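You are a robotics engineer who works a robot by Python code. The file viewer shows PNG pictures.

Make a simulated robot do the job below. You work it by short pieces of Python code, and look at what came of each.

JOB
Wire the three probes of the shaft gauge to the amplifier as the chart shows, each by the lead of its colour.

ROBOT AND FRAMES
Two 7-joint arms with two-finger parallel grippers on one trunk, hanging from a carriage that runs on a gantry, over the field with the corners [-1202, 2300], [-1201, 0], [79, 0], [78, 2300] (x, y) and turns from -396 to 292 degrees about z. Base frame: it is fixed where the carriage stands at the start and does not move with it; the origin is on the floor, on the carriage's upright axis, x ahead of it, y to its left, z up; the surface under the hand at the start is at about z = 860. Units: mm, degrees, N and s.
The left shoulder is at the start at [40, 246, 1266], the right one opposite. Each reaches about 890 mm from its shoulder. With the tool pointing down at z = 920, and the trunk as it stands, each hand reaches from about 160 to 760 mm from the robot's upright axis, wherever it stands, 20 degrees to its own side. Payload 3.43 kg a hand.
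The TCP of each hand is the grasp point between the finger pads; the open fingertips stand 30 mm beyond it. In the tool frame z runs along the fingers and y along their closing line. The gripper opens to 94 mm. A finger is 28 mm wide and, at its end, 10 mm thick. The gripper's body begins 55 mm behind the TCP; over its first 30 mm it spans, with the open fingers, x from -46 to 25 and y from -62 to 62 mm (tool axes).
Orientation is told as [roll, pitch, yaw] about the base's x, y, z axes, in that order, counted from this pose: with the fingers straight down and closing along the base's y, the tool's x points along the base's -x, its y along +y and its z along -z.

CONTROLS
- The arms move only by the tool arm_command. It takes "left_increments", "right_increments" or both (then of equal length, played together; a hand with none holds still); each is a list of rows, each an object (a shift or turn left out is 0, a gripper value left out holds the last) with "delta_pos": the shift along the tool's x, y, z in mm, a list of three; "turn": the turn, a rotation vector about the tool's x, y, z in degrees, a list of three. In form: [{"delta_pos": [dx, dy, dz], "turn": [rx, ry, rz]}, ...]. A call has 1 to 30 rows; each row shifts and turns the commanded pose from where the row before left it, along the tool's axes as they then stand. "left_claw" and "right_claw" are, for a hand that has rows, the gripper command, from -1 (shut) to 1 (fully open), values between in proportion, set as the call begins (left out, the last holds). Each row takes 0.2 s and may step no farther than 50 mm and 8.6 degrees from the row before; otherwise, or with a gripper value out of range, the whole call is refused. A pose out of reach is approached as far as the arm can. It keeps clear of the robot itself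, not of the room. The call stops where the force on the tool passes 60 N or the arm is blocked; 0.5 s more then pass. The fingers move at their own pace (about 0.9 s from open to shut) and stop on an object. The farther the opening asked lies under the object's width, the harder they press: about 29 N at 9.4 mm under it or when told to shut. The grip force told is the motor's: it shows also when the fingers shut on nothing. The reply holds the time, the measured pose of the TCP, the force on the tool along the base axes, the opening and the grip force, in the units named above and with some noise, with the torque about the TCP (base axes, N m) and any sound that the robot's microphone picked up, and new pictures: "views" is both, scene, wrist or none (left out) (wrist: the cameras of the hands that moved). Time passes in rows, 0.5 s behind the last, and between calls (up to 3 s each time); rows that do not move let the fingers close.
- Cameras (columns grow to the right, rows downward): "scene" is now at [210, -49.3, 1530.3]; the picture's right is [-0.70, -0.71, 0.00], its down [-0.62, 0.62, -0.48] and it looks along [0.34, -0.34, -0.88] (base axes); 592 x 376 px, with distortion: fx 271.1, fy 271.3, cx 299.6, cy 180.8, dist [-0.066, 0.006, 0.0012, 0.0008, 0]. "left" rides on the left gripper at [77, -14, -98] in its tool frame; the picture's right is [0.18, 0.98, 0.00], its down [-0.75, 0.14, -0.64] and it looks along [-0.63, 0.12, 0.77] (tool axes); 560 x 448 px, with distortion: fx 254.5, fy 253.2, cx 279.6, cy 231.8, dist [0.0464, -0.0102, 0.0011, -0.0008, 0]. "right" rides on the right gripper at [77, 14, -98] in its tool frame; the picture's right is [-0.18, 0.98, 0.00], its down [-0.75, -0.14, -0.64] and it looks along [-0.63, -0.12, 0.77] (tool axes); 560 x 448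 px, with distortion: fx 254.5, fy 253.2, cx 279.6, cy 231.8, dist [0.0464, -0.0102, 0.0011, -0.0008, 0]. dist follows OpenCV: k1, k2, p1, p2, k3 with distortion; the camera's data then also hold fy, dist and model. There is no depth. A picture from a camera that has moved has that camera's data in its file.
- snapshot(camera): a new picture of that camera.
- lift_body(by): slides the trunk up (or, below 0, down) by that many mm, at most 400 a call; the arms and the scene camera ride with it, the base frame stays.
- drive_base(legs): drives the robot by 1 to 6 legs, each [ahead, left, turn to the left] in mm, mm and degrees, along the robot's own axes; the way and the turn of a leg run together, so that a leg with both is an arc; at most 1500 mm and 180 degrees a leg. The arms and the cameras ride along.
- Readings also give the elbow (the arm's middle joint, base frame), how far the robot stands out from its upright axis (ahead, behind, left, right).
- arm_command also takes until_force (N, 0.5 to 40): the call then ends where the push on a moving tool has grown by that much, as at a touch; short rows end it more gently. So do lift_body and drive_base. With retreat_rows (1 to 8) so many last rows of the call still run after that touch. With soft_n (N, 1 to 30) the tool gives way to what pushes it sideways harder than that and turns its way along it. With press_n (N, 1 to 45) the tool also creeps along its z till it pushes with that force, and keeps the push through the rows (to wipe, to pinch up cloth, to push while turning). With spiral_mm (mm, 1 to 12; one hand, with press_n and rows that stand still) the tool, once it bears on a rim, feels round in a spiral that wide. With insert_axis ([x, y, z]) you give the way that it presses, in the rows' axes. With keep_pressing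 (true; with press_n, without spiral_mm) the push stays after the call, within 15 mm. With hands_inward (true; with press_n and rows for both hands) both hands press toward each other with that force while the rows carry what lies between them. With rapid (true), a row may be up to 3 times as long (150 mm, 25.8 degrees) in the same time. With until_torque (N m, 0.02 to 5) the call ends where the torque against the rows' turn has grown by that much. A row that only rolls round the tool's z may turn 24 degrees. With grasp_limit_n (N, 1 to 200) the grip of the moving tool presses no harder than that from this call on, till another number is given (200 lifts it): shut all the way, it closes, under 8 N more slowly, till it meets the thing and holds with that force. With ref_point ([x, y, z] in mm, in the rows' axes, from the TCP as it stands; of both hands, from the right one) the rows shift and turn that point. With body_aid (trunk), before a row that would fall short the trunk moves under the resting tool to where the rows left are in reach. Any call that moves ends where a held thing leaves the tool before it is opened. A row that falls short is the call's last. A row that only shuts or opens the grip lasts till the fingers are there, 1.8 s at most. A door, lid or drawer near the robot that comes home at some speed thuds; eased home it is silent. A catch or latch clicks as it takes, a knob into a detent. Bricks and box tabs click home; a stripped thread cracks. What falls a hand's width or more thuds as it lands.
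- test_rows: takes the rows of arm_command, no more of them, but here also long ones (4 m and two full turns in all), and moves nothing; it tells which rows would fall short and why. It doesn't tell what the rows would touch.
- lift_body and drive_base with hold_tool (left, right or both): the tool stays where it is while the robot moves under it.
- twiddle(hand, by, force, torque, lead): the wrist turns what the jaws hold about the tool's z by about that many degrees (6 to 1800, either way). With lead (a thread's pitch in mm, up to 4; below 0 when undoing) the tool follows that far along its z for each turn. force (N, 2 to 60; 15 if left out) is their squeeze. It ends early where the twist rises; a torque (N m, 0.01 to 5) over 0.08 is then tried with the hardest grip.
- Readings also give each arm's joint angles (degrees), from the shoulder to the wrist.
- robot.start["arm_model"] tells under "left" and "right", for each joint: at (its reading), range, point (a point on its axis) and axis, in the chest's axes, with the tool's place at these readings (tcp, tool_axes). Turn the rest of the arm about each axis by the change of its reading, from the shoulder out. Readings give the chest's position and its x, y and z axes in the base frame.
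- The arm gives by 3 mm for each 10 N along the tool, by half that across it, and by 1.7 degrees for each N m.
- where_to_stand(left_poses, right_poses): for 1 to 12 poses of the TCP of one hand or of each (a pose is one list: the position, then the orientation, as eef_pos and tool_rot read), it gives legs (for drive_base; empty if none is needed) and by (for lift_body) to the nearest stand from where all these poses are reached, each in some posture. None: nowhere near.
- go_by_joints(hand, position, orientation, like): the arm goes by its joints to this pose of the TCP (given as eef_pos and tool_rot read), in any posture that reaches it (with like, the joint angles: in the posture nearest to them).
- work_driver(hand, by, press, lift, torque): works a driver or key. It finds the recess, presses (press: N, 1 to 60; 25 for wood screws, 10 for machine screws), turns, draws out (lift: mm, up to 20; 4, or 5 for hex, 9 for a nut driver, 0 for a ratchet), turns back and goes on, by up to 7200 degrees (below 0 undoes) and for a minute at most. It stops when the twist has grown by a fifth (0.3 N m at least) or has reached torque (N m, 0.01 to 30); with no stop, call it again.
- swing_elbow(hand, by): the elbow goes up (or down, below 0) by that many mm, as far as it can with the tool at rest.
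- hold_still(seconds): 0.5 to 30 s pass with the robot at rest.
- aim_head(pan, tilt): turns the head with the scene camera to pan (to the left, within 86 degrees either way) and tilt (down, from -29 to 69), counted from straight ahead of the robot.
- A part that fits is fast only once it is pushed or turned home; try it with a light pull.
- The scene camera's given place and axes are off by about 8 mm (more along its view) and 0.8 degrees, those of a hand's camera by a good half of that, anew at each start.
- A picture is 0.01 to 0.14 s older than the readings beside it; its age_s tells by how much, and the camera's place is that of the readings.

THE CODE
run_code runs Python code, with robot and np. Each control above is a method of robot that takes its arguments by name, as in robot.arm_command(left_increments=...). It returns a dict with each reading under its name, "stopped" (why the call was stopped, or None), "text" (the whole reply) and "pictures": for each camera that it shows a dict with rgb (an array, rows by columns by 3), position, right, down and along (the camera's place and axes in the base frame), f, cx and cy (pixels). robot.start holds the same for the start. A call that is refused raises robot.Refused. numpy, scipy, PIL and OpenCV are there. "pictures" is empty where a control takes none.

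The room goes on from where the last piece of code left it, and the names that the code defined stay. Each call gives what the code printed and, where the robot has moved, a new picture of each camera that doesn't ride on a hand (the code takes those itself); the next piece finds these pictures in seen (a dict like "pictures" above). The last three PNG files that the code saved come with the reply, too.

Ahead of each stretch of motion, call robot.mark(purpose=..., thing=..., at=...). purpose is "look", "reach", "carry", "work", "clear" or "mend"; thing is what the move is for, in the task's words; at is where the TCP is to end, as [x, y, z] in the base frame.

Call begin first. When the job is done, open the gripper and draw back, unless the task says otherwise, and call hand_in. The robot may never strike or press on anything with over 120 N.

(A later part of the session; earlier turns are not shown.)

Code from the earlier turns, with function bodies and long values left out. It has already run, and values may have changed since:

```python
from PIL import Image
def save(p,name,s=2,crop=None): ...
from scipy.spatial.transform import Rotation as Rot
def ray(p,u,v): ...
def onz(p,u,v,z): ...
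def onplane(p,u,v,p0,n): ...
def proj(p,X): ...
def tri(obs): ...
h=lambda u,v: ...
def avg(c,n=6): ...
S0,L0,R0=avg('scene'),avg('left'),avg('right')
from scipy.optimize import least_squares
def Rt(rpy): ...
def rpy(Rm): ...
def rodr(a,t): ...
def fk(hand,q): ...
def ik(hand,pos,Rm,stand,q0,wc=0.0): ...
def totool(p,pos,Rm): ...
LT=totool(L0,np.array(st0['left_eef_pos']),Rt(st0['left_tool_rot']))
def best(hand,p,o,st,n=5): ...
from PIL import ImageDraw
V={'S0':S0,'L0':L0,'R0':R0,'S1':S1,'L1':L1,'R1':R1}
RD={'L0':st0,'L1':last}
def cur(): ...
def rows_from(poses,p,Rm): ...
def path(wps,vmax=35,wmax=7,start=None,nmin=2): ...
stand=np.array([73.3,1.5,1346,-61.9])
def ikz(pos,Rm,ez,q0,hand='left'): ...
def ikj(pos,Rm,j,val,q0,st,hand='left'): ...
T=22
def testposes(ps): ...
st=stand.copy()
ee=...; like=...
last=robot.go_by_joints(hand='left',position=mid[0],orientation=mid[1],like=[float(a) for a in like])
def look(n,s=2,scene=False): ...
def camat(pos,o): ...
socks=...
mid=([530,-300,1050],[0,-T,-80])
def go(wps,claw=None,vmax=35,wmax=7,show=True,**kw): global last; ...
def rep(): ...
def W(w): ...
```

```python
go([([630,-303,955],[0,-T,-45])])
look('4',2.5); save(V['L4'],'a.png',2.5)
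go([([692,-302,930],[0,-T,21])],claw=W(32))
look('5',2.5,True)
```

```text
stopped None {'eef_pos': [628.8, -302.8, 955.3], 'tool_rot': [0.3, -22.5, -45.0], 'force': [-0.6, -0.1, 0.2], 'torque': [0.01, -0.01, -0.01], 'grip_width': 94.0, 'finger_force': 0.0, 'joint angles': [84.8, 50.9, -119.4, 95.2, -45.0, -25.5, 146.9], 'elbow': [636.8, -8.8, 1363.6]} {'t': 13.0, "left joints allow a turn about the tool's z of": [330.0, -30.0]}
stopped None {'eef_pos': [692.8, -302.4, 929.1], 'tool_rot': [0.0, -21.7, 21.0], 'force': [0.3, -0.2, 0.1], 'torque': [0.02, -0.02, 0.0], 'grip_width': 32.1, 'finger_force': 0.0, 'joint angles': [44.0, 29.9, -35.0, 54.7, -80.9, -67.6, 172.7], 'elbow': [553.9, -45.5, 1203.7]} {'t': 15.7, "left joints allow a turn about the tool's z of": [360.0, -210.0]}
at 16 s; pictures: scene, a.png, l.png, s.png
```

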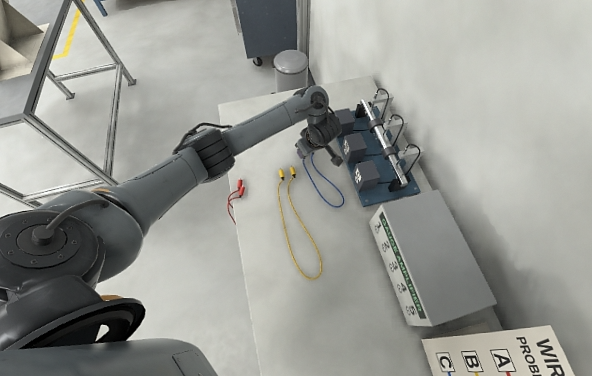

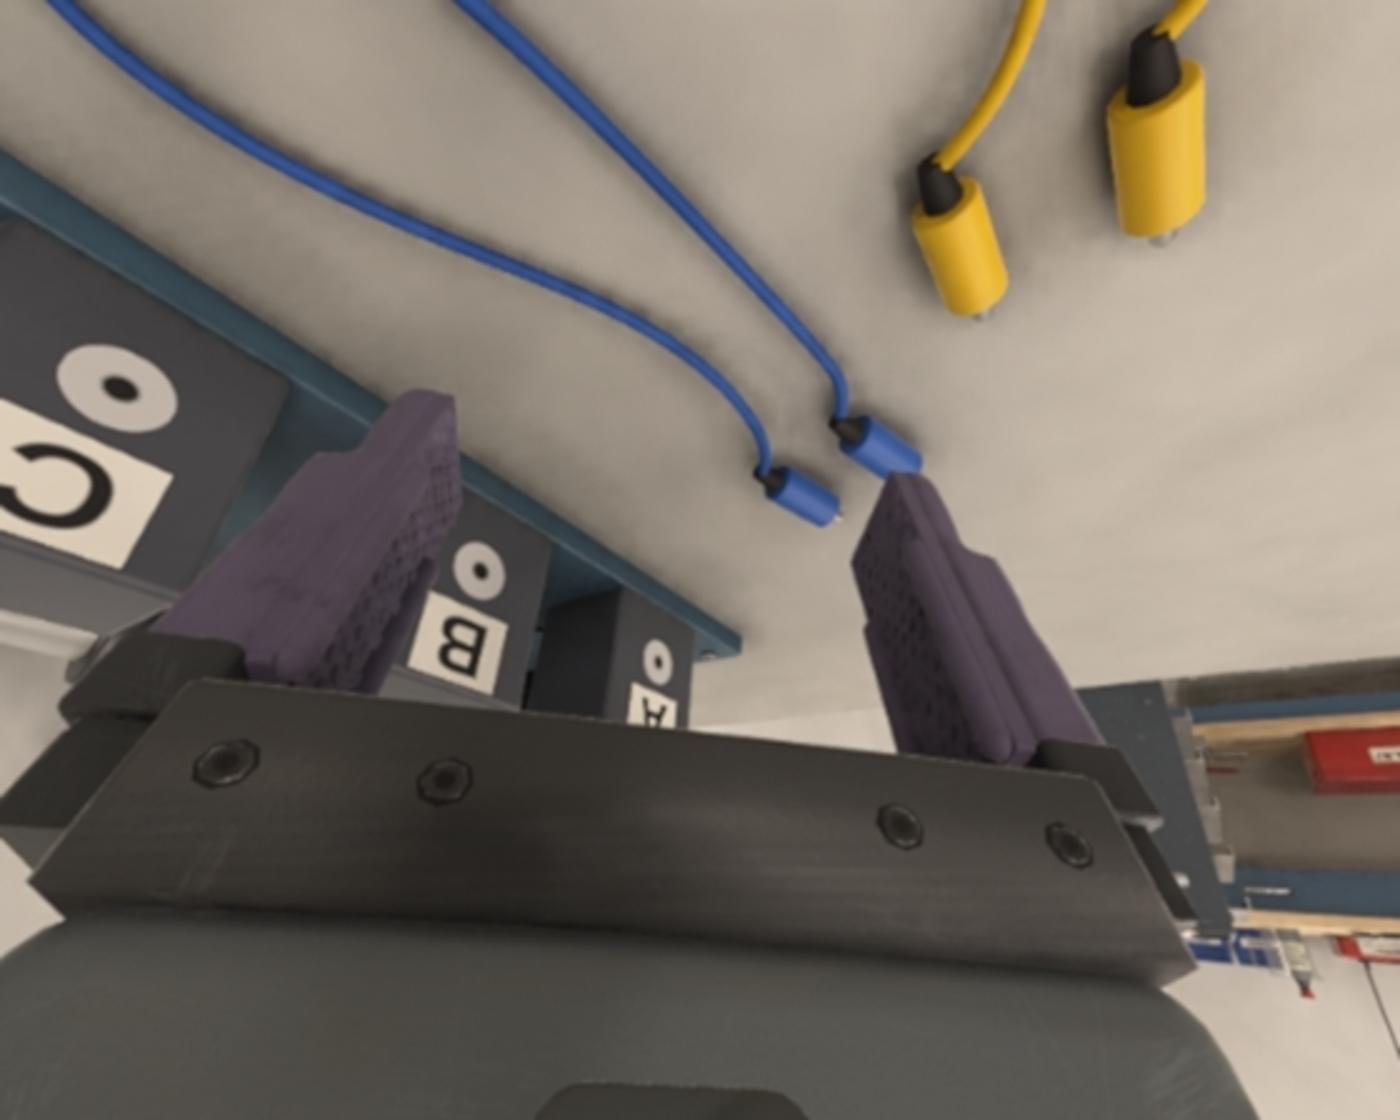

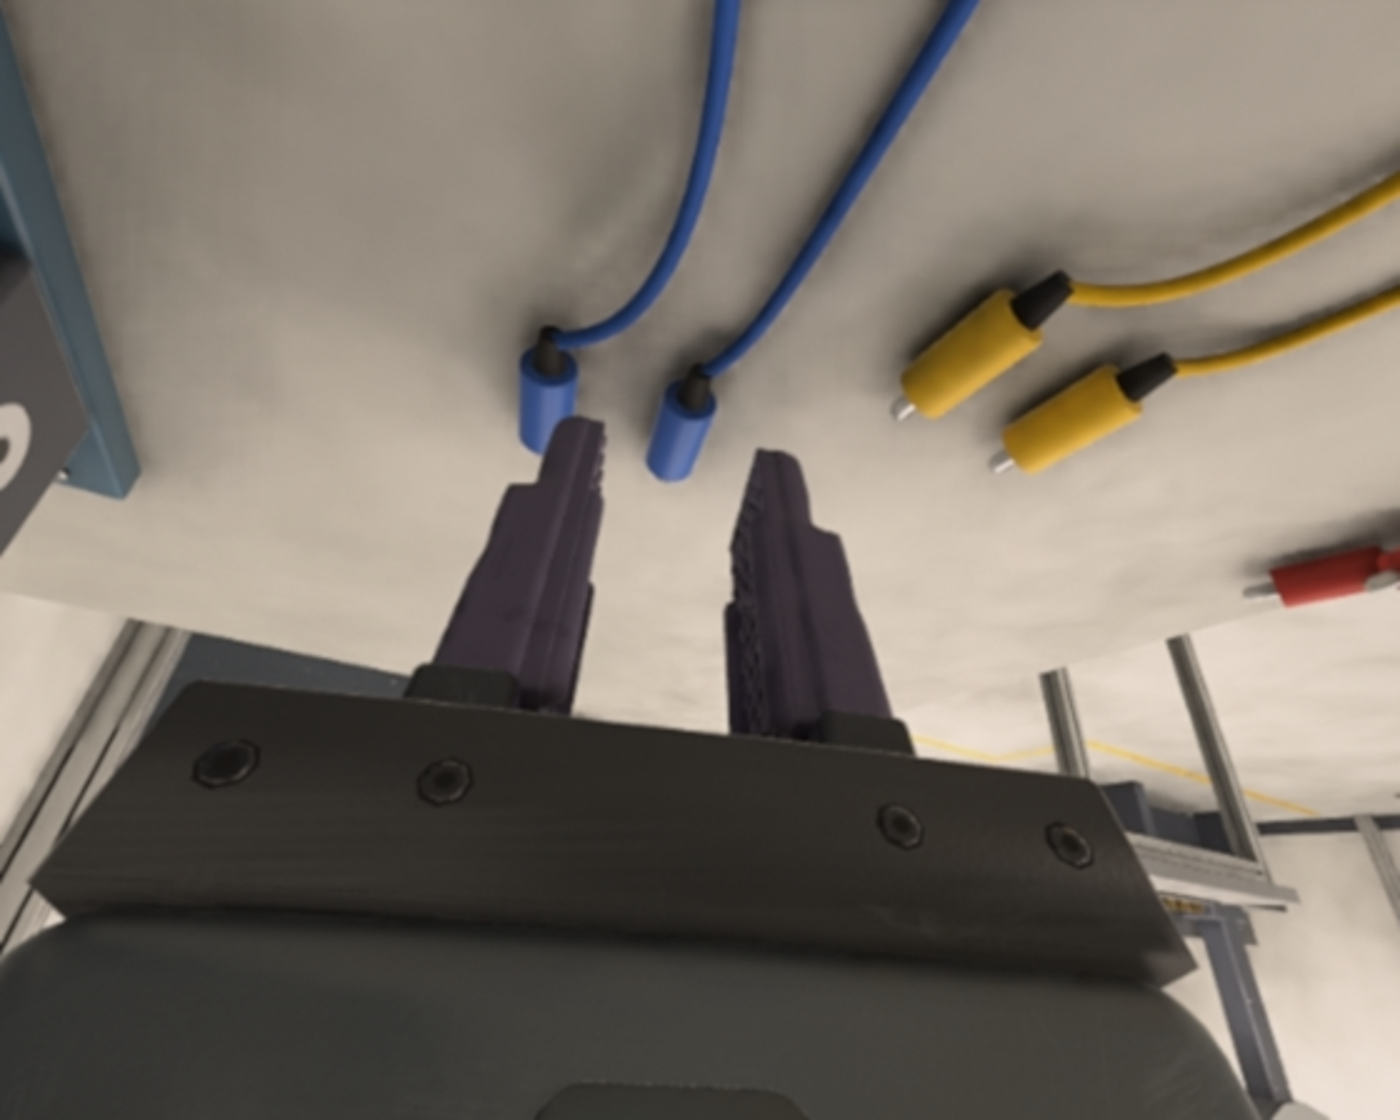

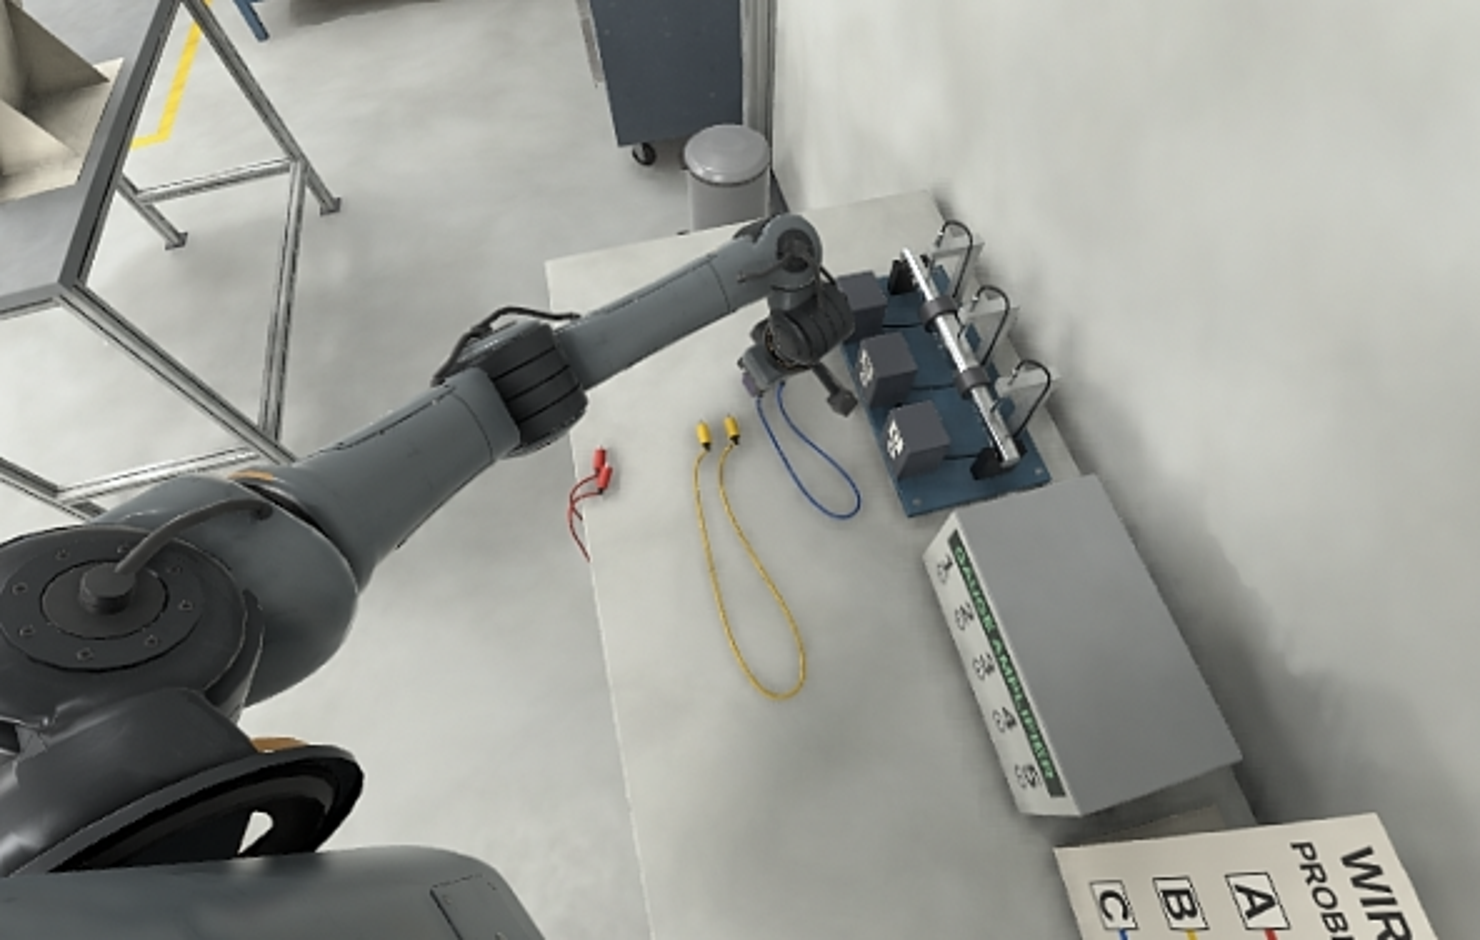

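```python
from scipy.spatial import ConvexHull
from scipy.ndimage import map_coordinates, gaussian_filter
np.set_printoptions(precision=3,suppress=True)
LTs=[]
for k in RD:
    t=totool(V[k],np.array(RD[k]['left_eef_pos']),Rt(RD[k]['left_tool_rot']));LTs.append(t)
    print(k,t['position'],t['right'],t['along'])
np.set_printoptions(precision=1,suppress=True)
C0p=np.mean([t['position'] for t in LTs],0)
C0R=Rot.from_matrix([np.array([t['right'],t['down'],t['along']]).T for t in LTs]).mean().as_matrix()
def toolpose(k):
    p=V[k];Rc=Rot.from_matrix(np.array([p['right'],p['down'],p['along']]).T).as_matrix()
    Q=Rc@C0R.T;return np.array(p['position'])-Q@C0p,Q
def cam(k,c,d=None):
    if k=='tool': pos,Q=np.zeros(3),np.eye(3);p=dict(L0)
    else: pos,Q=toolpose(k);p=dict(V[k])
    if d is not None: pos=pos+d[:3];Q=Q@Rot.from_rotvec(d[3:],degrees=True).as_matrix()
    Rc=Q@Rot.from_rotvec(c[3:6],degrees=True).as_matrix()@C0R
    p['position']=pos+Q@(C0p+c[:3]);p['right'],p['down'],p['along']=Rc.T
    return p
def proj(p,X):
    X=np.atleast_2d(np.array(X,float))-p['position']
    Xc=X@np.array([p['right'],p['down'],p['along']]).T
    x=Xc[:,0]/Xc[:,2];y=Xc[:,1]/Xc[:,2];k1,k2,p1,p2,k3=p['dist'];r2=x*x+y*y;g=1+k1*r2+k2*r2*r2
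    return np.c_[p['f']*(x*g+2*p1*x*y+p2*(r2+2*x*x))+p['cx'],p['fy']*(y*g+p1*(r2+2*y*y)+2*p2*x*y)+p['cy']]
def axis(pl):
    a,b=np.radians(pl[3:5]);return np.array([np.cos(a)*np.cos(b),np.sin(a)*np.cos(b),np.sin(b)])
def ring(c,a,r,n=48):
    u=np.cross(a,[0,0.01,1]);u/=np.linalg.norm(u);v=np.cross(a,u);t=np.linspace(0,2*np.pi,n,endpoint=False)[:,None]
    return c+r*(np.cos(t)*u+np.sin(t)*v)
def hull(p,pl,r,Ln):
    a=axis(pl);uv=proj(p,np.r_[ring(pl[:3]+a*Ln/2,a,r),ring(pl[:3]-a*Ln/2,a,r)])
    H=ConvexHull(uv);return uv[H.vertices],H.equations
def chroma(rgb,col):
    f=rgb.astype(float);r,g,b=f[...,0],f[...,1],f[...,2]
    return {'b':b-0.85*r,'y':0.85*r-b,'r':0.93*r-g}[col]
def edges(p,pl,r,Ln,col,w=4,n=60):
    uv,_=hull(p,pl,r,Ln);uv=np.r_[uv,uv[:1]];s=np.r_[0,np.cumsum(np.linalg.norm(np.diff(uv,axis=0),axis=1))]
    ch=gaussian_filter(chroma(p['rgb'],col),.5);G=p['rgb'][...,1].astype(float);out=[]
    f=lambda t:np.array([np.interp(t%s[-1],s,uv[:,0]),np.interp(t%s[-1],s,uv[:,1])])
    for t in np.linspace(0,s[-1],min(n,int(s[-1]/1.5)),endpoint=False):
        x=f(t);d=f(t+.7)-f(t-.7);nn=np.array([d[1],-d[0]])/np.linalg.norm(d)
        k=np.arange(-w-3,w+3.01,.125);xs=x+k[:,None]*nn
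        if xs.min()<0 or xs[:,0].max()>ch.shape[1]-1 or xs[:,1].max()>ch.shape[0]-1: continue
        pr=map_coordinates(ch,xs.T[::-1],order=3,prefilter=False);g=-np.gradient(pr)
        i=24+np.argmax(g[24:-24])
        if pr[i-16]-pr[i+20]<22 or pr[i+22]>14: continue
        if map_coordinates(G,xs[i+20:i+21].T[::-1],order=1)[0]<75: continue
        ww=np.clip(g[i-10:i+11]-.5*g[i],0,None);out.append((xs[i-10:i+11]*ww[:,None]).sum(0)/ww.sum())
    return np.array(out).reshape(-1,2)
def sd(p,pl,r,Ln,E):
    _,eq=hull(p,pl,r,Ln);return (E@eq[:,:2].T+eq[:,2]).max(1)
def tile(items,name,half=40,s=6,cols=3):
    rows=(len(items)+cols-1)//cols;out=Image.new('RGB',(cols*2*half*s,rows*2*half*s))
    for i,(p,c,polys,pts) in enumerate(items):
        x0,y0=int(c[0])-half,int(c[1])-half
        im=Image.fromarray(p['rgb']).crop((x0,y0,x0+2*half,y0+2*half)).resize((2*half*s,)*2,Image.BICUBIC);d=ImageDraw.Draw(im)
        tr=lambda a:((a[0]-x0+.5)*s-.5,(a[1]-y0+.5)*s-.5)
        for po in polys: d.polygon([tr(a) for a in po],outline='lime')
        for a in pts:
            x,y=tr(a);d.ellipse([x-1.5,y-1.5,x+1.5,y+1.5],fill='magenta')
        out.paste(im,((i%cols)*2*half*s,(i//cols)*2*half*s))
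    out.save(name)
g=lambda u,v:((u+.5)/2.5-.5,(v+.5)/2.5-.5)
def darkc(p,uv,rad):
    G=p['rgb'].astype(float).mean(2);c=np.array(uv,float)
    for it in range(4):
        k=np.arange(-rad,rad+.01,.25);X,Y=np.meshgrid(k,k);m=X**2+Y**2<=rad**2
        v=map_coordinates(G,[c[1]+Y,c[0]+X],order=1);th=(np.percentile(v[m],85)*.6+v[m].min()*.4)
        w=np.clip(th-v,0,None)*m;c=c+[(w*X).sum()/w.sum(),(w*Y).sum()/w.sum()]
    return c
OB={}
def addob(n,k,uv,rad=None,sg=.3):
    OB.setdefault(n,{})[k]=(darkc(V[k],uv,rad) if rad else np.array(uv),sg)
addob('C','L3',g(672,441),5);addob('B','L3',g(868,497),4);addob('A','L3',g(1035,546),4)
addob('C','L4',g(120,388),11);addob('B','L4',g(480,570),6);addob('A','L4',g(658,662),4)
addob('sR','L3',g(542,380),None,.6);addob('sR','L1',h(634,226),None,.6)
addob('cA','L3',g(1125,533),None,.8);addob('cA','L4',g(740,652),None,.8);addob('cA','L5',g(124,498),None,.8)
addob('cAb','L3',g(1124,518),None,.8);addob('cAb','L4',g(742,637),None,.8);addob('cAb','L5',g(140,470),None,.8)
addob('ampb','L3',g(404,289),None,.8);addob('ampb','L1',h(594,160),None,.8)
FT=[(-47,g(455,396)),(47,g(891,472)),(-16.05,g(604,422)),(16.05,g(757,449))]
FT2=[(-47,g(461,500)),(47,g(852,563)),(16.05,g(730,548))]
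cc=np.array([0,5.,0,0,0,0])
PL={'b1':np.r_[tri([(cam('L3',cc),*g(1126,340)),(cam('L5',cc),*g(547,400)),(cam('L4',cc),*g(803,497))])[0],21,0],
    'b2':np.r_[tri([(cam('L3',cc),*g(1190,261)),(cam('L5',cc),*g(681,432))])[0],21,0],
    'y1':np.r_[tri([(cam('L3',cc),*g(1180,67)),(cam('L5',cc),*g(972,353)),(cam('L4',cc),*g(960,248))])[0],0,0],
    'y2':np.r_[tri([(cam('L5',cc),*g(1072,419)),(cam('L4',cc),*g(1158,152))])[0],0,0]}
print(PL)
SEE={'b1':['L0','L1','L3','L4','L5'],'b2':['L0','L1','L3','L4','L5'],'y1':['L0','L1','L3','L4','L5'],'y2':['L0','L1','L4','L5']}
rad,Ln=8.5,34
items=[]
for n in PL:
    for k in SEE[n][-3:]:
        p=cam(k,cc);items.append((p,proj(p,PL[n][:3])[0],[hull(p,PL[n],rad,Ln)[0]],edges(p,PL[n],rad,Ln,n[0])))
tile(items,'a.png',44,4,4)
```

```text
L0 [ 76.655 -13.696 -97.258] [0.183 0.983 0.001] [-0.63   0.116  0.768]
L1 [ 77.356 -14.386 -99.135] [0.185 0.983 0.   ] [-0.63   0.118  0.767]
L2 [ 76.829 -14.668 -97.434] [0.186 0.982 0.   ] [-0.629  0.119  0.768]
L3 [ 76.294 -14.74  -96.369] [ 0.182  0.983 -0.003] [-0.629  0.119  0.768]
L4 [ 77.946 -14.984 -95.902] [ 0.184  0.983 -0.001] [-0.631  0.119  0.767]
L5 [ 77.035 -14.616 -97.385] [ 0.186  0.983 -0.002] [-0.632  0.121  0.766]
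{'b1': array([ 732.6, -326. ,  865.7,   21. ,    0. ]), 'b2': array([ 722.2, -289.5,  866.3,   21. ,    0. ]), 'y1': array([ 658.6, -246.3,  866. ,    0. ,    0. ]), 'y2': array([ 658.4, -208.2,  866.6,    0. ,    0. ])}
at 16 s; pictures: a.png
```

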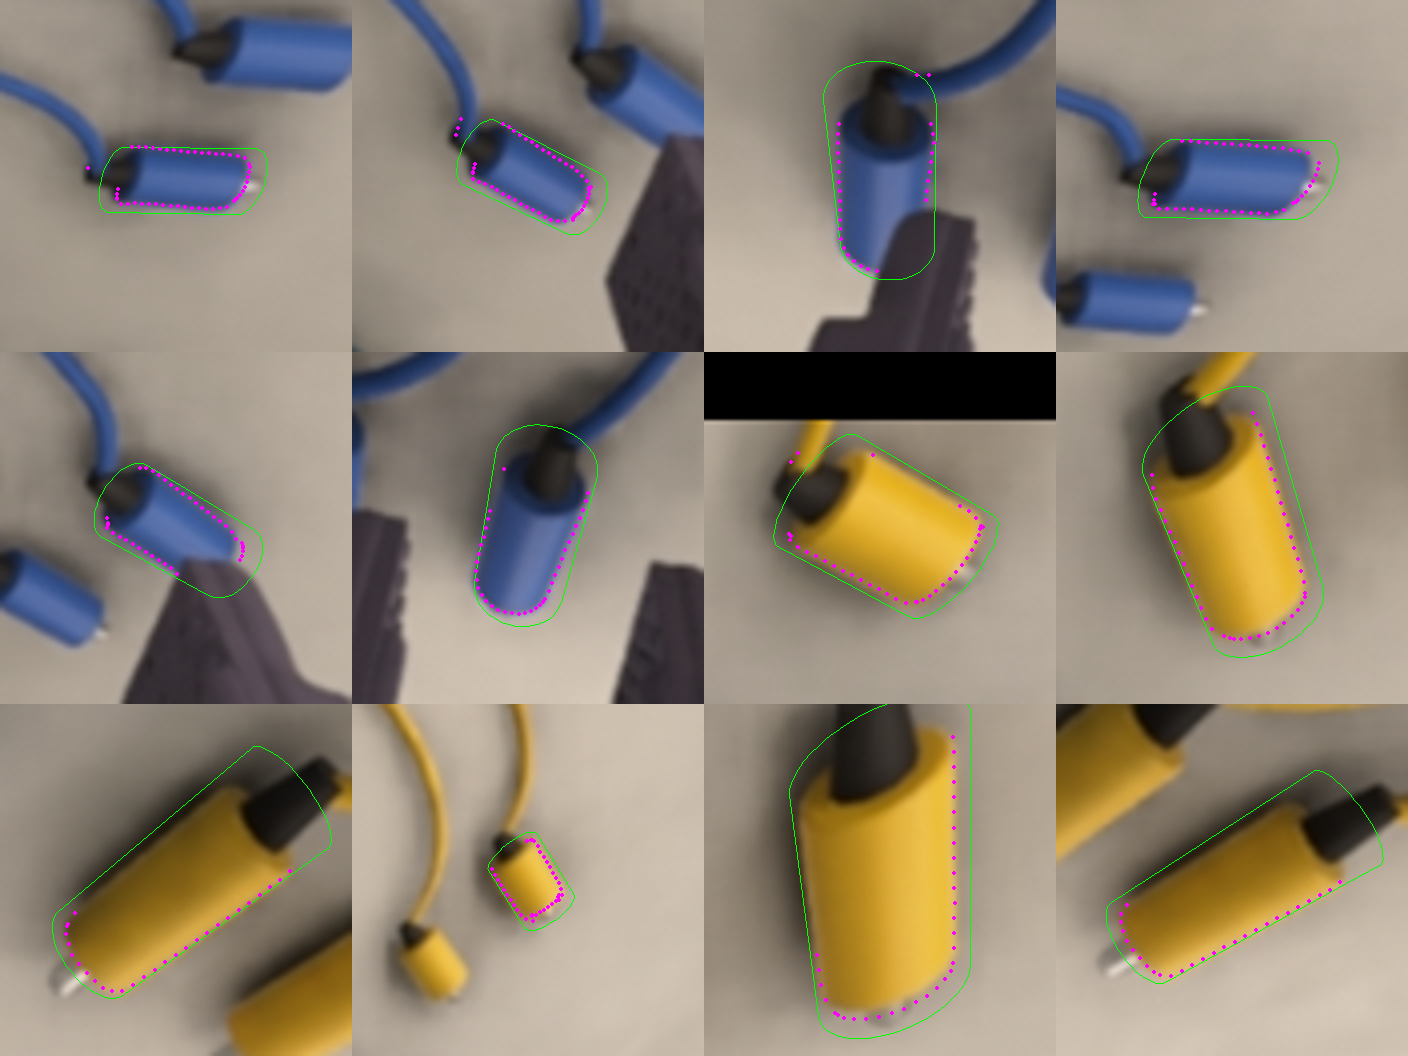

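```python
C0p=np.array([77,-14.4,-97.6])
rad,Ln=7.2,27;eb=0.
def edges(p,pl,r,Ln,col,w=4,n=60):
    uv,_=hull(p,pl,r,Ln);uv=np.r_[uv,uv[:1]];s=np.r_[0,np.cumsum(np.linalg.norm(np.diff(uv,axis=0),axis=1))]
    ch=gaussian_filter(chroma(p['rgb'],col),.5);G=p['rgb'][...,1].astype(float);out=[]
    a=axis(pl);bo=ConvexHull(proj(p,np.r_[ring(pl[:3]-a*Ln/2,a,4.8),ring(pl[:3]-a*(Ln/2+10),a,4)])).equations
    f=lambda t:np.array([np.interp(t%s[-1],s,uv[:,0]),np.interp(t%s[-1],s,uv[:,1])])
    for t in np.linspace(0,s[-1],min(n,int(s[-1]/1.5)),endpoint=False):
        x=f(t);d=f(t+.7)-f(t-.7);nn=np.array([d[1],-d[0]])/np.linalg.norm(d)
        if (bo[:,:2]@x+bo[:,2]).max()<1: continue
        k=np.arange(-w-3,w+3.01,.125);xs=x+k[:,None]*nn
        if xs.min()<0 or xs[:,0].max()>ch.shape[1]-1 or xs[:,1].max()>ch.shape[0]-1: continue
        pr=map_coordinates(ch,xs.T[::-1],order=3,prefilter=False);g=-np.gradient(pr)
        i=24+np.argmax(g[24:-24])
        if pr[i-16]-pr[i+20]<18 or pr[i+22]>18: continue
        if map_coordinates(G,xs[i+20:i+21].T[::-1],order=1)[0]<(35 if col=='y' else 55): continue
        ww=np.clip(g[i-10:i+11]-.5*g[i],0,None);out.append((xs[i-10:i+11]*ww[:,None]).sum(0)/ww.sum())
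    return np.array(out).reshape(-1,2)
ED={};PT={};DV={};ft=np.array([13.,-13,30,0])
FO=[(0,y,uv) for y,uv in FT]+[(1,y,uv) for y,uv in FT2]
def refresh(names,w=3):
    for n in names:
        for k in SEE[n]:
            E=edges(cam(k,cc,DV.get(k)),PL[n],rad,Ln,n[0],w)
            if (n,k)==('b1','L5'): E=E[~((E[:,0]>214)&(E[:,1]>164))]
            if (n,k)==('b2','L4'): E=E[~((E[:,0]>353)&(E[:,1]>186))]
            ED[n,k]=E
def BA(sp=.3,sr=.06):
    global cc,rad,Ln,eb,ft
    ks=sorted({k for n in OB for k in OB[n]}|{k for n,k in ED});pn=[n for n in OB if len(OB[n])>1];ln=list(PL)
    for n in pn:
        if n not in PT: PT[n]=tri([(cam(k,cc),*OB[n][k][0]) for k in OB[n]])[0]
    x0=np.r_[cc,rad,Ln,eb,ft,np.ravel([DV.get(k,np.zeros(6)) for k in ks]),np.ravel([PT[n] for n in pn]),np.ravel([PL[n] for n in ln])]
    def un(x):
        i=13;dv=dict(zip(ks,x[i:i+6*len(ks)].reshape(-1,6)));i+=6*len(ks)
        pt=dict(zip(pn,x[i:i+3*len(pn)].reshape(-1,3)));i+=3*len(pn)
        return dv,pt,dict(zip(ln,x[i:].reshape(-1,5)))
    def f(x,det=False):
        dv,pt,pl=un(x);cs={k:cam(k,x[:6],dv[k]) for k in ks};R_={}
        R_['prior']=np.r_[x[:3]/4,x[3:6]/.4,(x[9]+x[10])/1.,(x[11]-30)/1.,x[12]/.5]
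        for k in ks: R_['d'+k]=np.r_[dv[k][:3]/sp,dv[k][3:]/sr]
        for n in pn:
            for k,(uv,sg) in OB[n].items(): R_[n,k]=(proj(cs[k],pt[n])[0]-uv)/sg
        for (n,k),E in ED.items():
            if len(E): R_[n,k]=(sd(cs[k],pl[n],x[6],x[7],E)-x[8])/1.0
        ct=cam('tool',x[:6])
        R_['ft']=np.ravel([(proj(ct,[x[9+i],y+np.sign(y)*x[12],x[11]])[0]-uv)/(.6 if i==0 else 1.2) for i,y,uv in FO])
        return R_ if det else np.concatenate(list(R_.values()))
    s=least_squares(f,x0,loss='soft_l1',max_nfev=15,x_scale='jac')
    x=s.x;cc=x[:6];rad,Ln,eb=x[6:9];ft=x[9:13];dv,pt,pl=un(x);DV.update(dv);PT.update(pt);PL.update(pl)
    sg=np.sqrt(np.diag(np.linalg.pinv(s.jac.T@s.jac)))
    with np.printoptions(precision=2): print('cc',cc,'+-',sg[:6],'rad,Ln,eb',x[6:9],'ft',ft,'cost',s.cost)
    return f(x,True)
for it in range(3):
    refresh(PL,4 if it==0 else 2.5);res=BA()
print({k:round(float(np.sqrt((v**2).mean())),1) for k,v in res.items()})
print(PT);print(PL)
items=[]
for n in PL:
    for k in SEE[n][-3:]:
        p=cam(k,cc,DV[k]);a=axis(PL[n]);items.append((p,proj(p,PL[n][:3])[0],[hull(p,PL[n],rad,Ln)[0],hull(p,np.r_[PL[n][:3]+a*(Ln/2+5),PL[n][3:]],2,10)[0]],ED[n,k]))
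tile(items,'a.png',44,4,4)
```

```text
cc [ 1.58  5.49  1.05 -0.22 -0.23 -0.08] +- [0.6  0.28 0.93 0.07 0.09 0.08] rad,Ln,eb [ 7.51 27.67 -0.4 ] ft [ 13.75 -13.4   29.91   0.8 ] cost 27.99596607760089
cc [ 1.47  5.53  1.05 -0.21 -0.21 -0.1 ] +- [0.59 0.28 0.93 0.07 0.09 0.08] rad,Ln,eb [ 7.59 27.3  -0.51] ft [ 13.72 -13.39  29.89   0.78] cost 35.44690822062655
cc [ 1.58  5.45  1.   -0.23 -0.23 -0.11] +- [0.6  0.28 0.93 0.07 0.09 0.08] rad,Ln,eb [ 7.56 27.34 -0.47] ft [ 13.74 -13.4   29.87   0.8 ] cost 36.44924913095531
{'prior': 0.8, 'dL0': 0.1, 'dL1': 0.3, 'dL3': 0.5, 'dL4': 1.6, 'dL5': 0.8, ('C', 'L3'): 0.4, ('C', 'L4'): 0.2, ('B', 'L3'): 0.4, ('B', 'L4'): 0.2, ('A', 'L3'): 0.0, ('A', 'L4'): 0.0, ('sR', 'L3'): 0.2, ('sR', 'L1'): 0.3, ('cA', 'L3'): 0.3, ('cA', 'L4'): 0.7, ('cA', 'L5'): 0.2, ('cAb', 'L3'): 0.3, ('cAb', 'L4'): 0.2, ('cAb', 'L5'): 0.2, ('ampb', 'L3'): 0.4, ('ampb', 'L1'): 0.8, ('b1', 'L0'): 0.2, ('b1', 'L1'): 0.5, ('b1', 'L3'): 0.5, ('b1', 'L4'): 0.2, ('b1', 'L5'): 0.2, ('b2', 'L0'): 0.3, ('b2', 'L1'): 0.6, ('b2', 'L3'): 0.2, ('b2', 'L4'): 0.2, ('b2', 'L5'): 0.3, ('y1', 'L0'): 0.2, ('y1', 'L1'): 0.3, ('y1', 'L3'): 0.2, ('y1', 'L4'): 0.2, ('y1', 'L5'): 0.2, ('y2', 'L0'): 0.2, ('y2', 'L1'): 0.3, ('y2', 'L4'): 0.2, ('y2', 'L5'): 0.2, 'ft': 0.6}
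{'C': array([ 558.8, -430. ,  902. ]), 'B': array([ 669. , -429.6,  902.3]), 'A': array([ 777.6, -428.5,  903. ]), 'sR': array([ 492.5, -446.1,  873.7]), 'cA': array([ 855. , -429.1,  871.5]), 'cAb': array([ 860.1, -430.9,  857.6]), 'ampb': array([ 426.6, -429.7,  861.5])}
{'b1': array([ 732.6, -324.8,  865.3,   16.4,   -0.5]), 'b2': array([ 722. , -289. ,  865.3,   16.5,   -0.4]), 'y1': array([ 659.3, -245.5,  865.5,    0.3,   -0.3]), 'y2': array([ 659.3, -206.7,  865.6,    0.3,   -0.2])}
at 16 s; pictures: a.png
```

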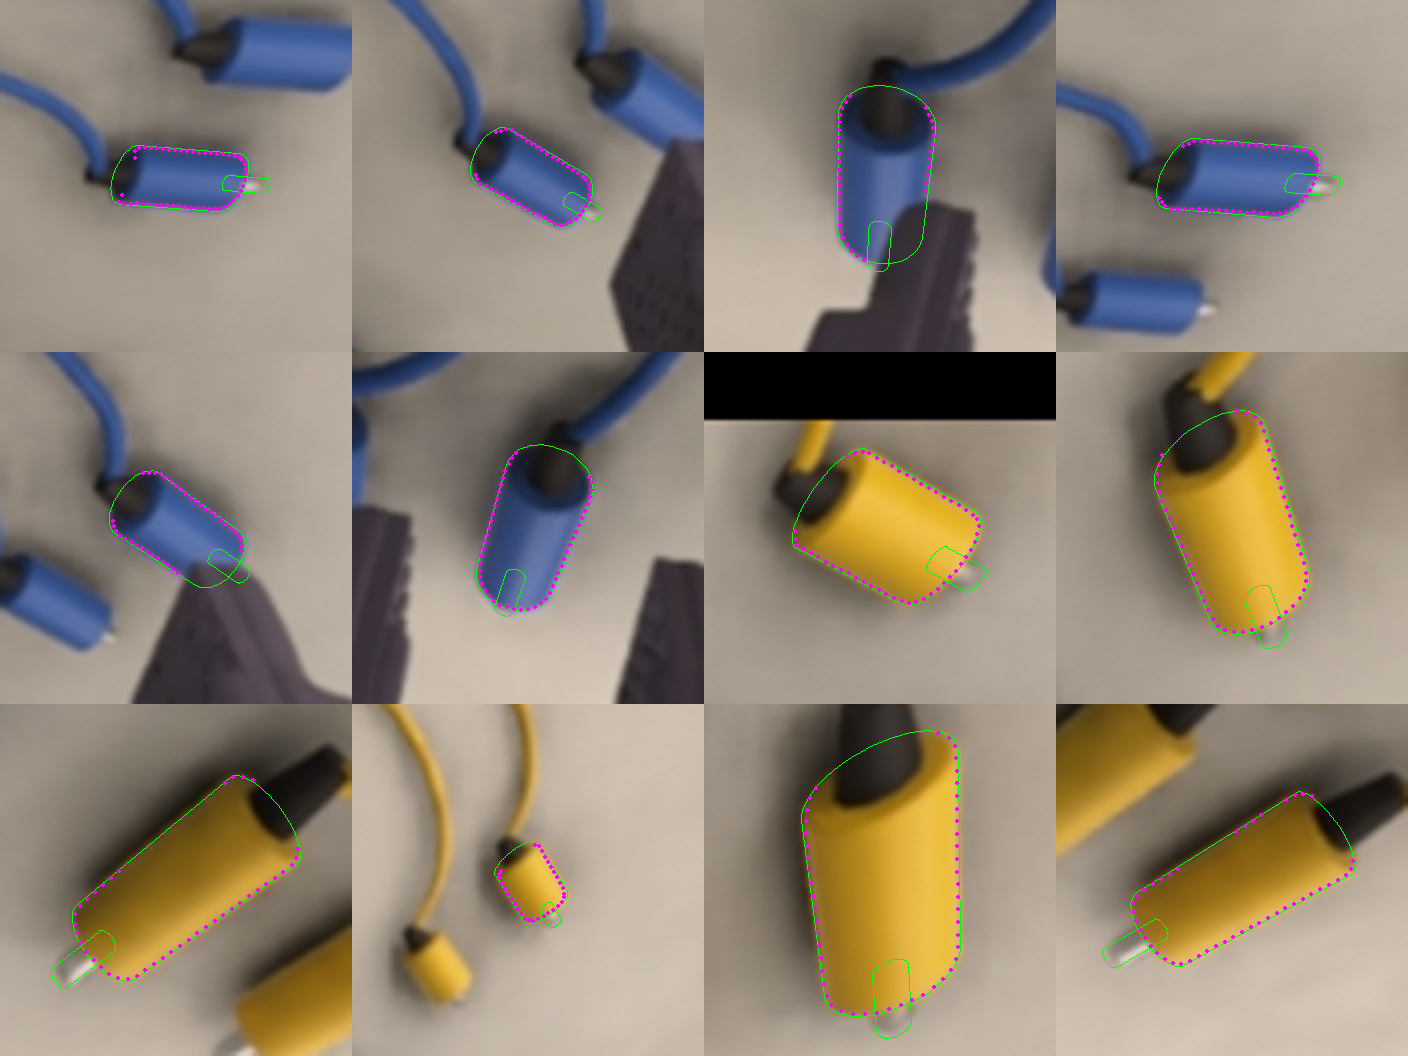

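```python
for k in DV:
    pos,Q=toolpose(k)
    with np.printoptions(precision=2): print(k,DV[k],np.array(RD[k]['left_eef_pos'])-pos,Rot.from_matrix(Q.T@Rt(RD[k]['left_tool_rot'])).as_rotvec(degrees=True),V[k]['age_s'])
def grasp_pose(pl,z=891.6,ahead=12.6):
    a=axis(np.r_[pl[:4],0]);p=pl[:3]-a*ahead;p[2]=z
    return p,[0,-T,pl[3]]
gp,go_=grasp_pose(PL['b2']);print(gp,go_)
go([(gp+[-2,-.5,17],go_),(gp,go_)],claw=W(27),vmax=6,wmax=2,until_force=3)
look('6',2.5)
print(toolpose('L6')[0],rpy(toolpose('L6')[1]))
```

```text
L0 [-0.03 -0.06 -0.01  0.01  0.01  0.01] [-0.33 -0.35  0.41] [-0.13 -0.02 -0.1 ] 0.05
L1 [ 0.05  0.04  0.05 -0.04  0.    0.  ] [ 0.19 -0.26 -1.56] [-0.07  0.03  0.04] 0.033
L3 [-0.21 -0.13 -0.07  0.04 -0.01 -0.03] [0.15 1.07 1.03] [ 0.1  -0.1  -0.12] 0.034
L4 [ 0.26  0.38  1.04 -0.04 -0.01  0.02] [0.5  0.26 1.82] [ 0.03  0.05 -0.01] 0.027
L5 [-0.04 -0.1  -0.55  0.01  0.01  0.01] [-0.1  -0.16 -0.04] [0.12 0.13 0.09] 0.033
[ 709.9 -292.6  891.6] [0, -22, np.float64(16.516435931303533)]
stopped None {'eef_pos': [709.8, -293.7, 893.4], 'tool_rot': [0.1, -22.1, 16.8], 'force': [-0.1, -0.6, 0.1], 'torque': [-0.03, 0.0, -0.01], 'grip_width': 26.7, 'finger_force': 0.1, 'joint angles': [37.7, 30.7, -31.3, 55.1, -63.5, -68.1, 151.4], 'elbow': [545.1, -19.5, 1180.7]} {'t': 18.1, "left joints allow a turn about the tool's z of": [360.0, -260.0]}
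[ 710.8 -293.7  892.6] [  0.1 -22.   16.8]
at 18 s; pictures: scene, l.png
```

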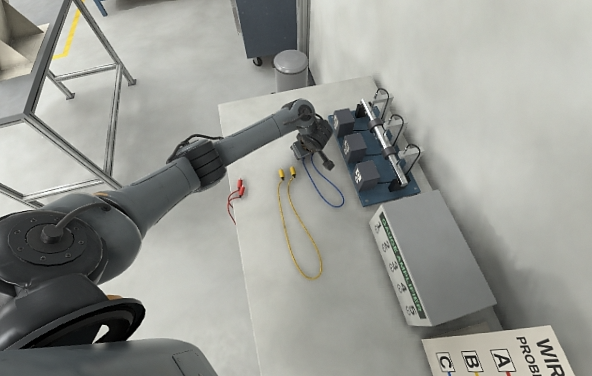

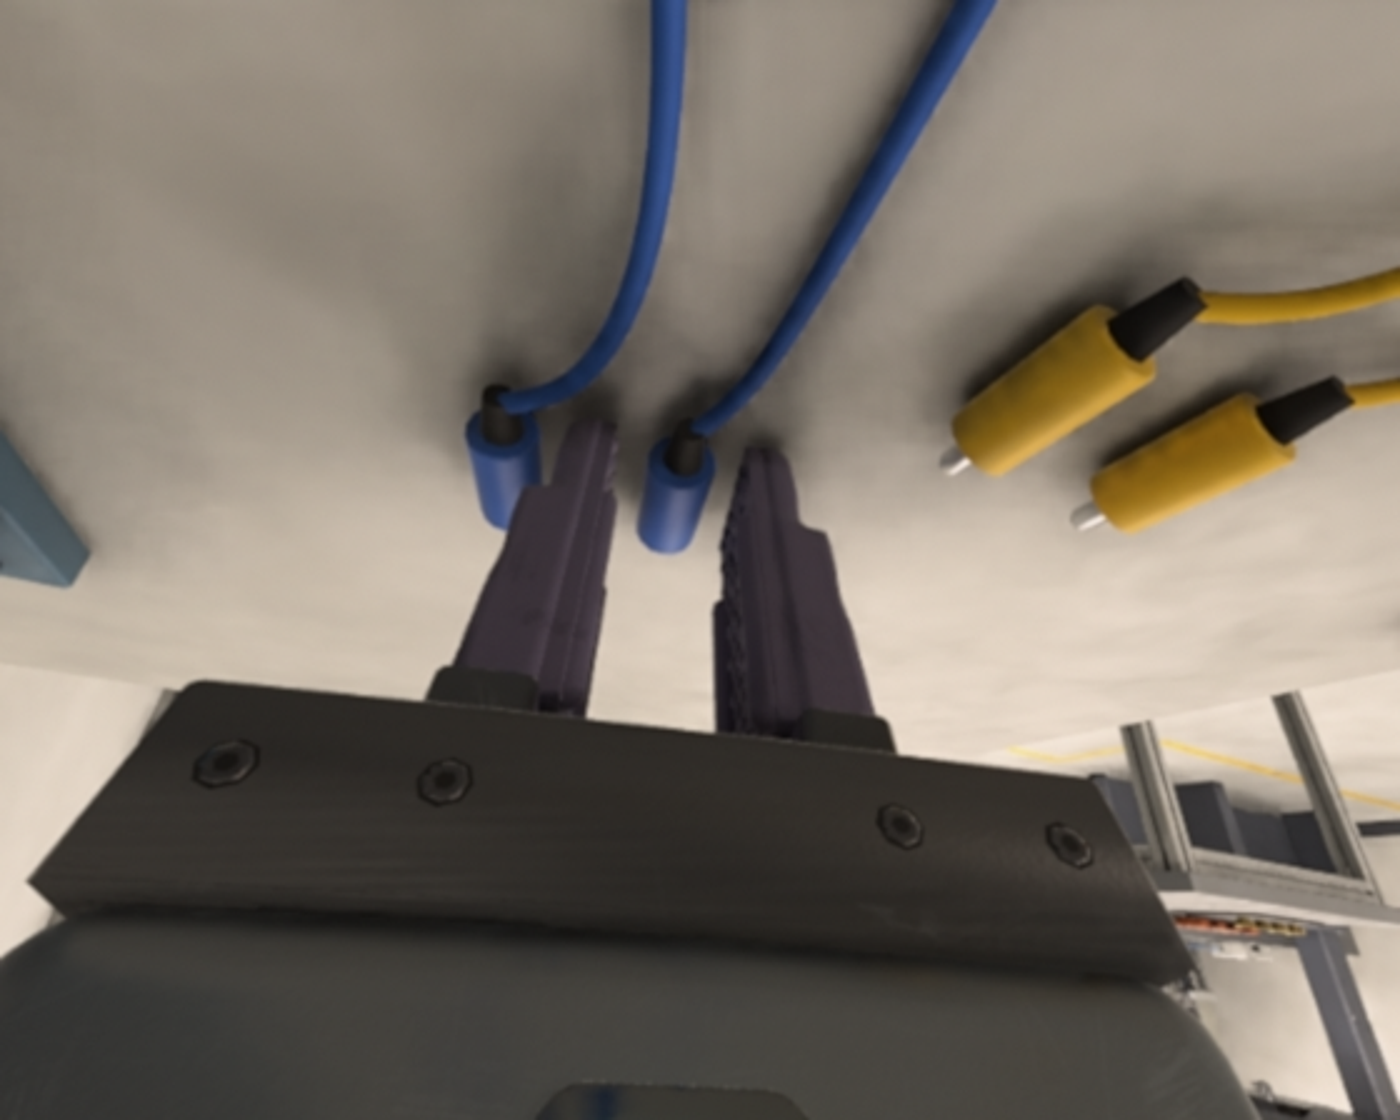

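```python
def toolpose(k):
    p=V[k];Rc=Rot.from_matrix(np.array([p['right'],p['down'],p['along']]).T).as_matrix()
    Q=Rc@C0R.T;pos=np.array(p['position'])-Q@C0p
    return (pos+np.array(RD[k]['left_eef_pos']))/2,Rot.from_matrix([Q,Rt(RD[k]['left_tool_rot'])]).mean().as_matrix()
_tp=toolpose;TPc={}
def toolpose(k):
    key=(k,id(V[k]))
    if key not in TPc: TPc[key]=_tp(k)
    return TPc[key]
for n in ('b2','y1','y2'): SEE[n].append('L6')
for it in range(2):
    refresh(PL,2.5);res=BA(.45,.06)
print(DV);print(PT);print(PL)
pos,Q=toolpose('L6');pos=pos+DV['L6'][:3]
Rz=Rot.from_euler('z',rpy(Q)[2],degrees=True).as_matrix()
print(pos,Rz.T@(PL['b2'][:3]-pos))
```

```text
cc [ 1.61  5.54  1.26 -0.21 -0.25 -0.08] +- [0.6  0.3  0.97 0.08 0.1  0.09] rad,Ln,eb [ 7.55 27.55 -0.48] ft [ 13.79 -13.37  30.     0.77] cost 40.082011853221104
cc [ 1.55  5.56  1.27 -0.2  -0.24 -0.09] +- [0.6  0.3  0.97 0.08 0.1  0.09] rad,Ln,eb [ 7.56 27.43 -0.5 ] ft [ 13.76 -13.37  29.98   0.76] cost 41.0906180714
{'L0': array([-0. , -0.2,  0.1,  0. ,  0. ,  0. ]), 'L1': array([ 0.1,  0.2,  0.2, -0.1,  0. , -0. ]), 'L3': array([-0.1, -0.4,  0. ,  0. , -0. , -0. ]), 'L4': array([ 0.2,  0.3,  0.5, -0. , -0. , -0. ]), 'L5': array([ 0. , -0.1, -0.2,  0. , -0. ,  0. ]), 'L6': array([-0.2,  0.2, -0.9,  0. ,  0. ,  0. ])}
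{'C': array([ 559.1, -430.6,  902. ]), 'B': array([ 669.5, -430.1,  902.2]), 'A': array([ 778.3, -429. ,  902.8]), 'sR': array([ 492.5, -445.8,  874.6]), 'cA': array([ 856. , -429.8,  871.2]), 'cAb': array([ 861.1, -431.6,  857.2]), 'ampb': array([ 426.7, -429.3,  862.4])}
{'b1': array([ 732.9, -324.9,  865.3,   16.2,   -0.8]), 'b2': array([ 722.2, -289.1,  865.3,   16.9,    0.1]), 'y1': array([ 659.5, -245.5,  865.6,    0.3,   -0.2]), 'y2': array([ 659.5, -206.8,  865.7,    0.3,   -0.1])}
[ 710.2 -293.5  892.1] [ 12.8   0.7 -26.8]
at 18 s; pictures: none, as the robot has not moved
```

```python
def still(claw=None,n=1,d=(0,0,0),**kw):
    global last
    rows=[{'delta_pos':[0,0,0]} for i in range(n)]
    rows[0]['delta_pos']=[float(a) for a in cur()[1].T@np.array(d,float)]
    if claw is not None: kw['left_claw']=float(claw)
    last=robot.arm_command(left_increments=rows,**kw);rep()
still(-1,3,(0,0,-.6))
look('7',2.5)
save(V['L7'],'a.png',9,(220,145,320,245))
```

```text
stopped None {'eef_pos': [710.0, -294.2, 893.4], 'tool_rot': [0.0, -22.1, 16.8], 'force': [0.5, -0.1, 2.4], 'mean force': [-0.08, -0.09, 2.21], 'torque': [-0.03, 0.0, -0.02], 'grip_width': 13.2, 'finger_force': 28.7, 'joint angles': [37.7, 30.7, -31.4, 55.1, -63.3, -68.0, 151.3], 'elbow': [545.1, -19.5, 1180.7]} {'t': 19.3, "left joints allow a turn about the tool's z of": [360.0, -260.0]}
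at 19 s; pictures: scene, l.png, a.png
```

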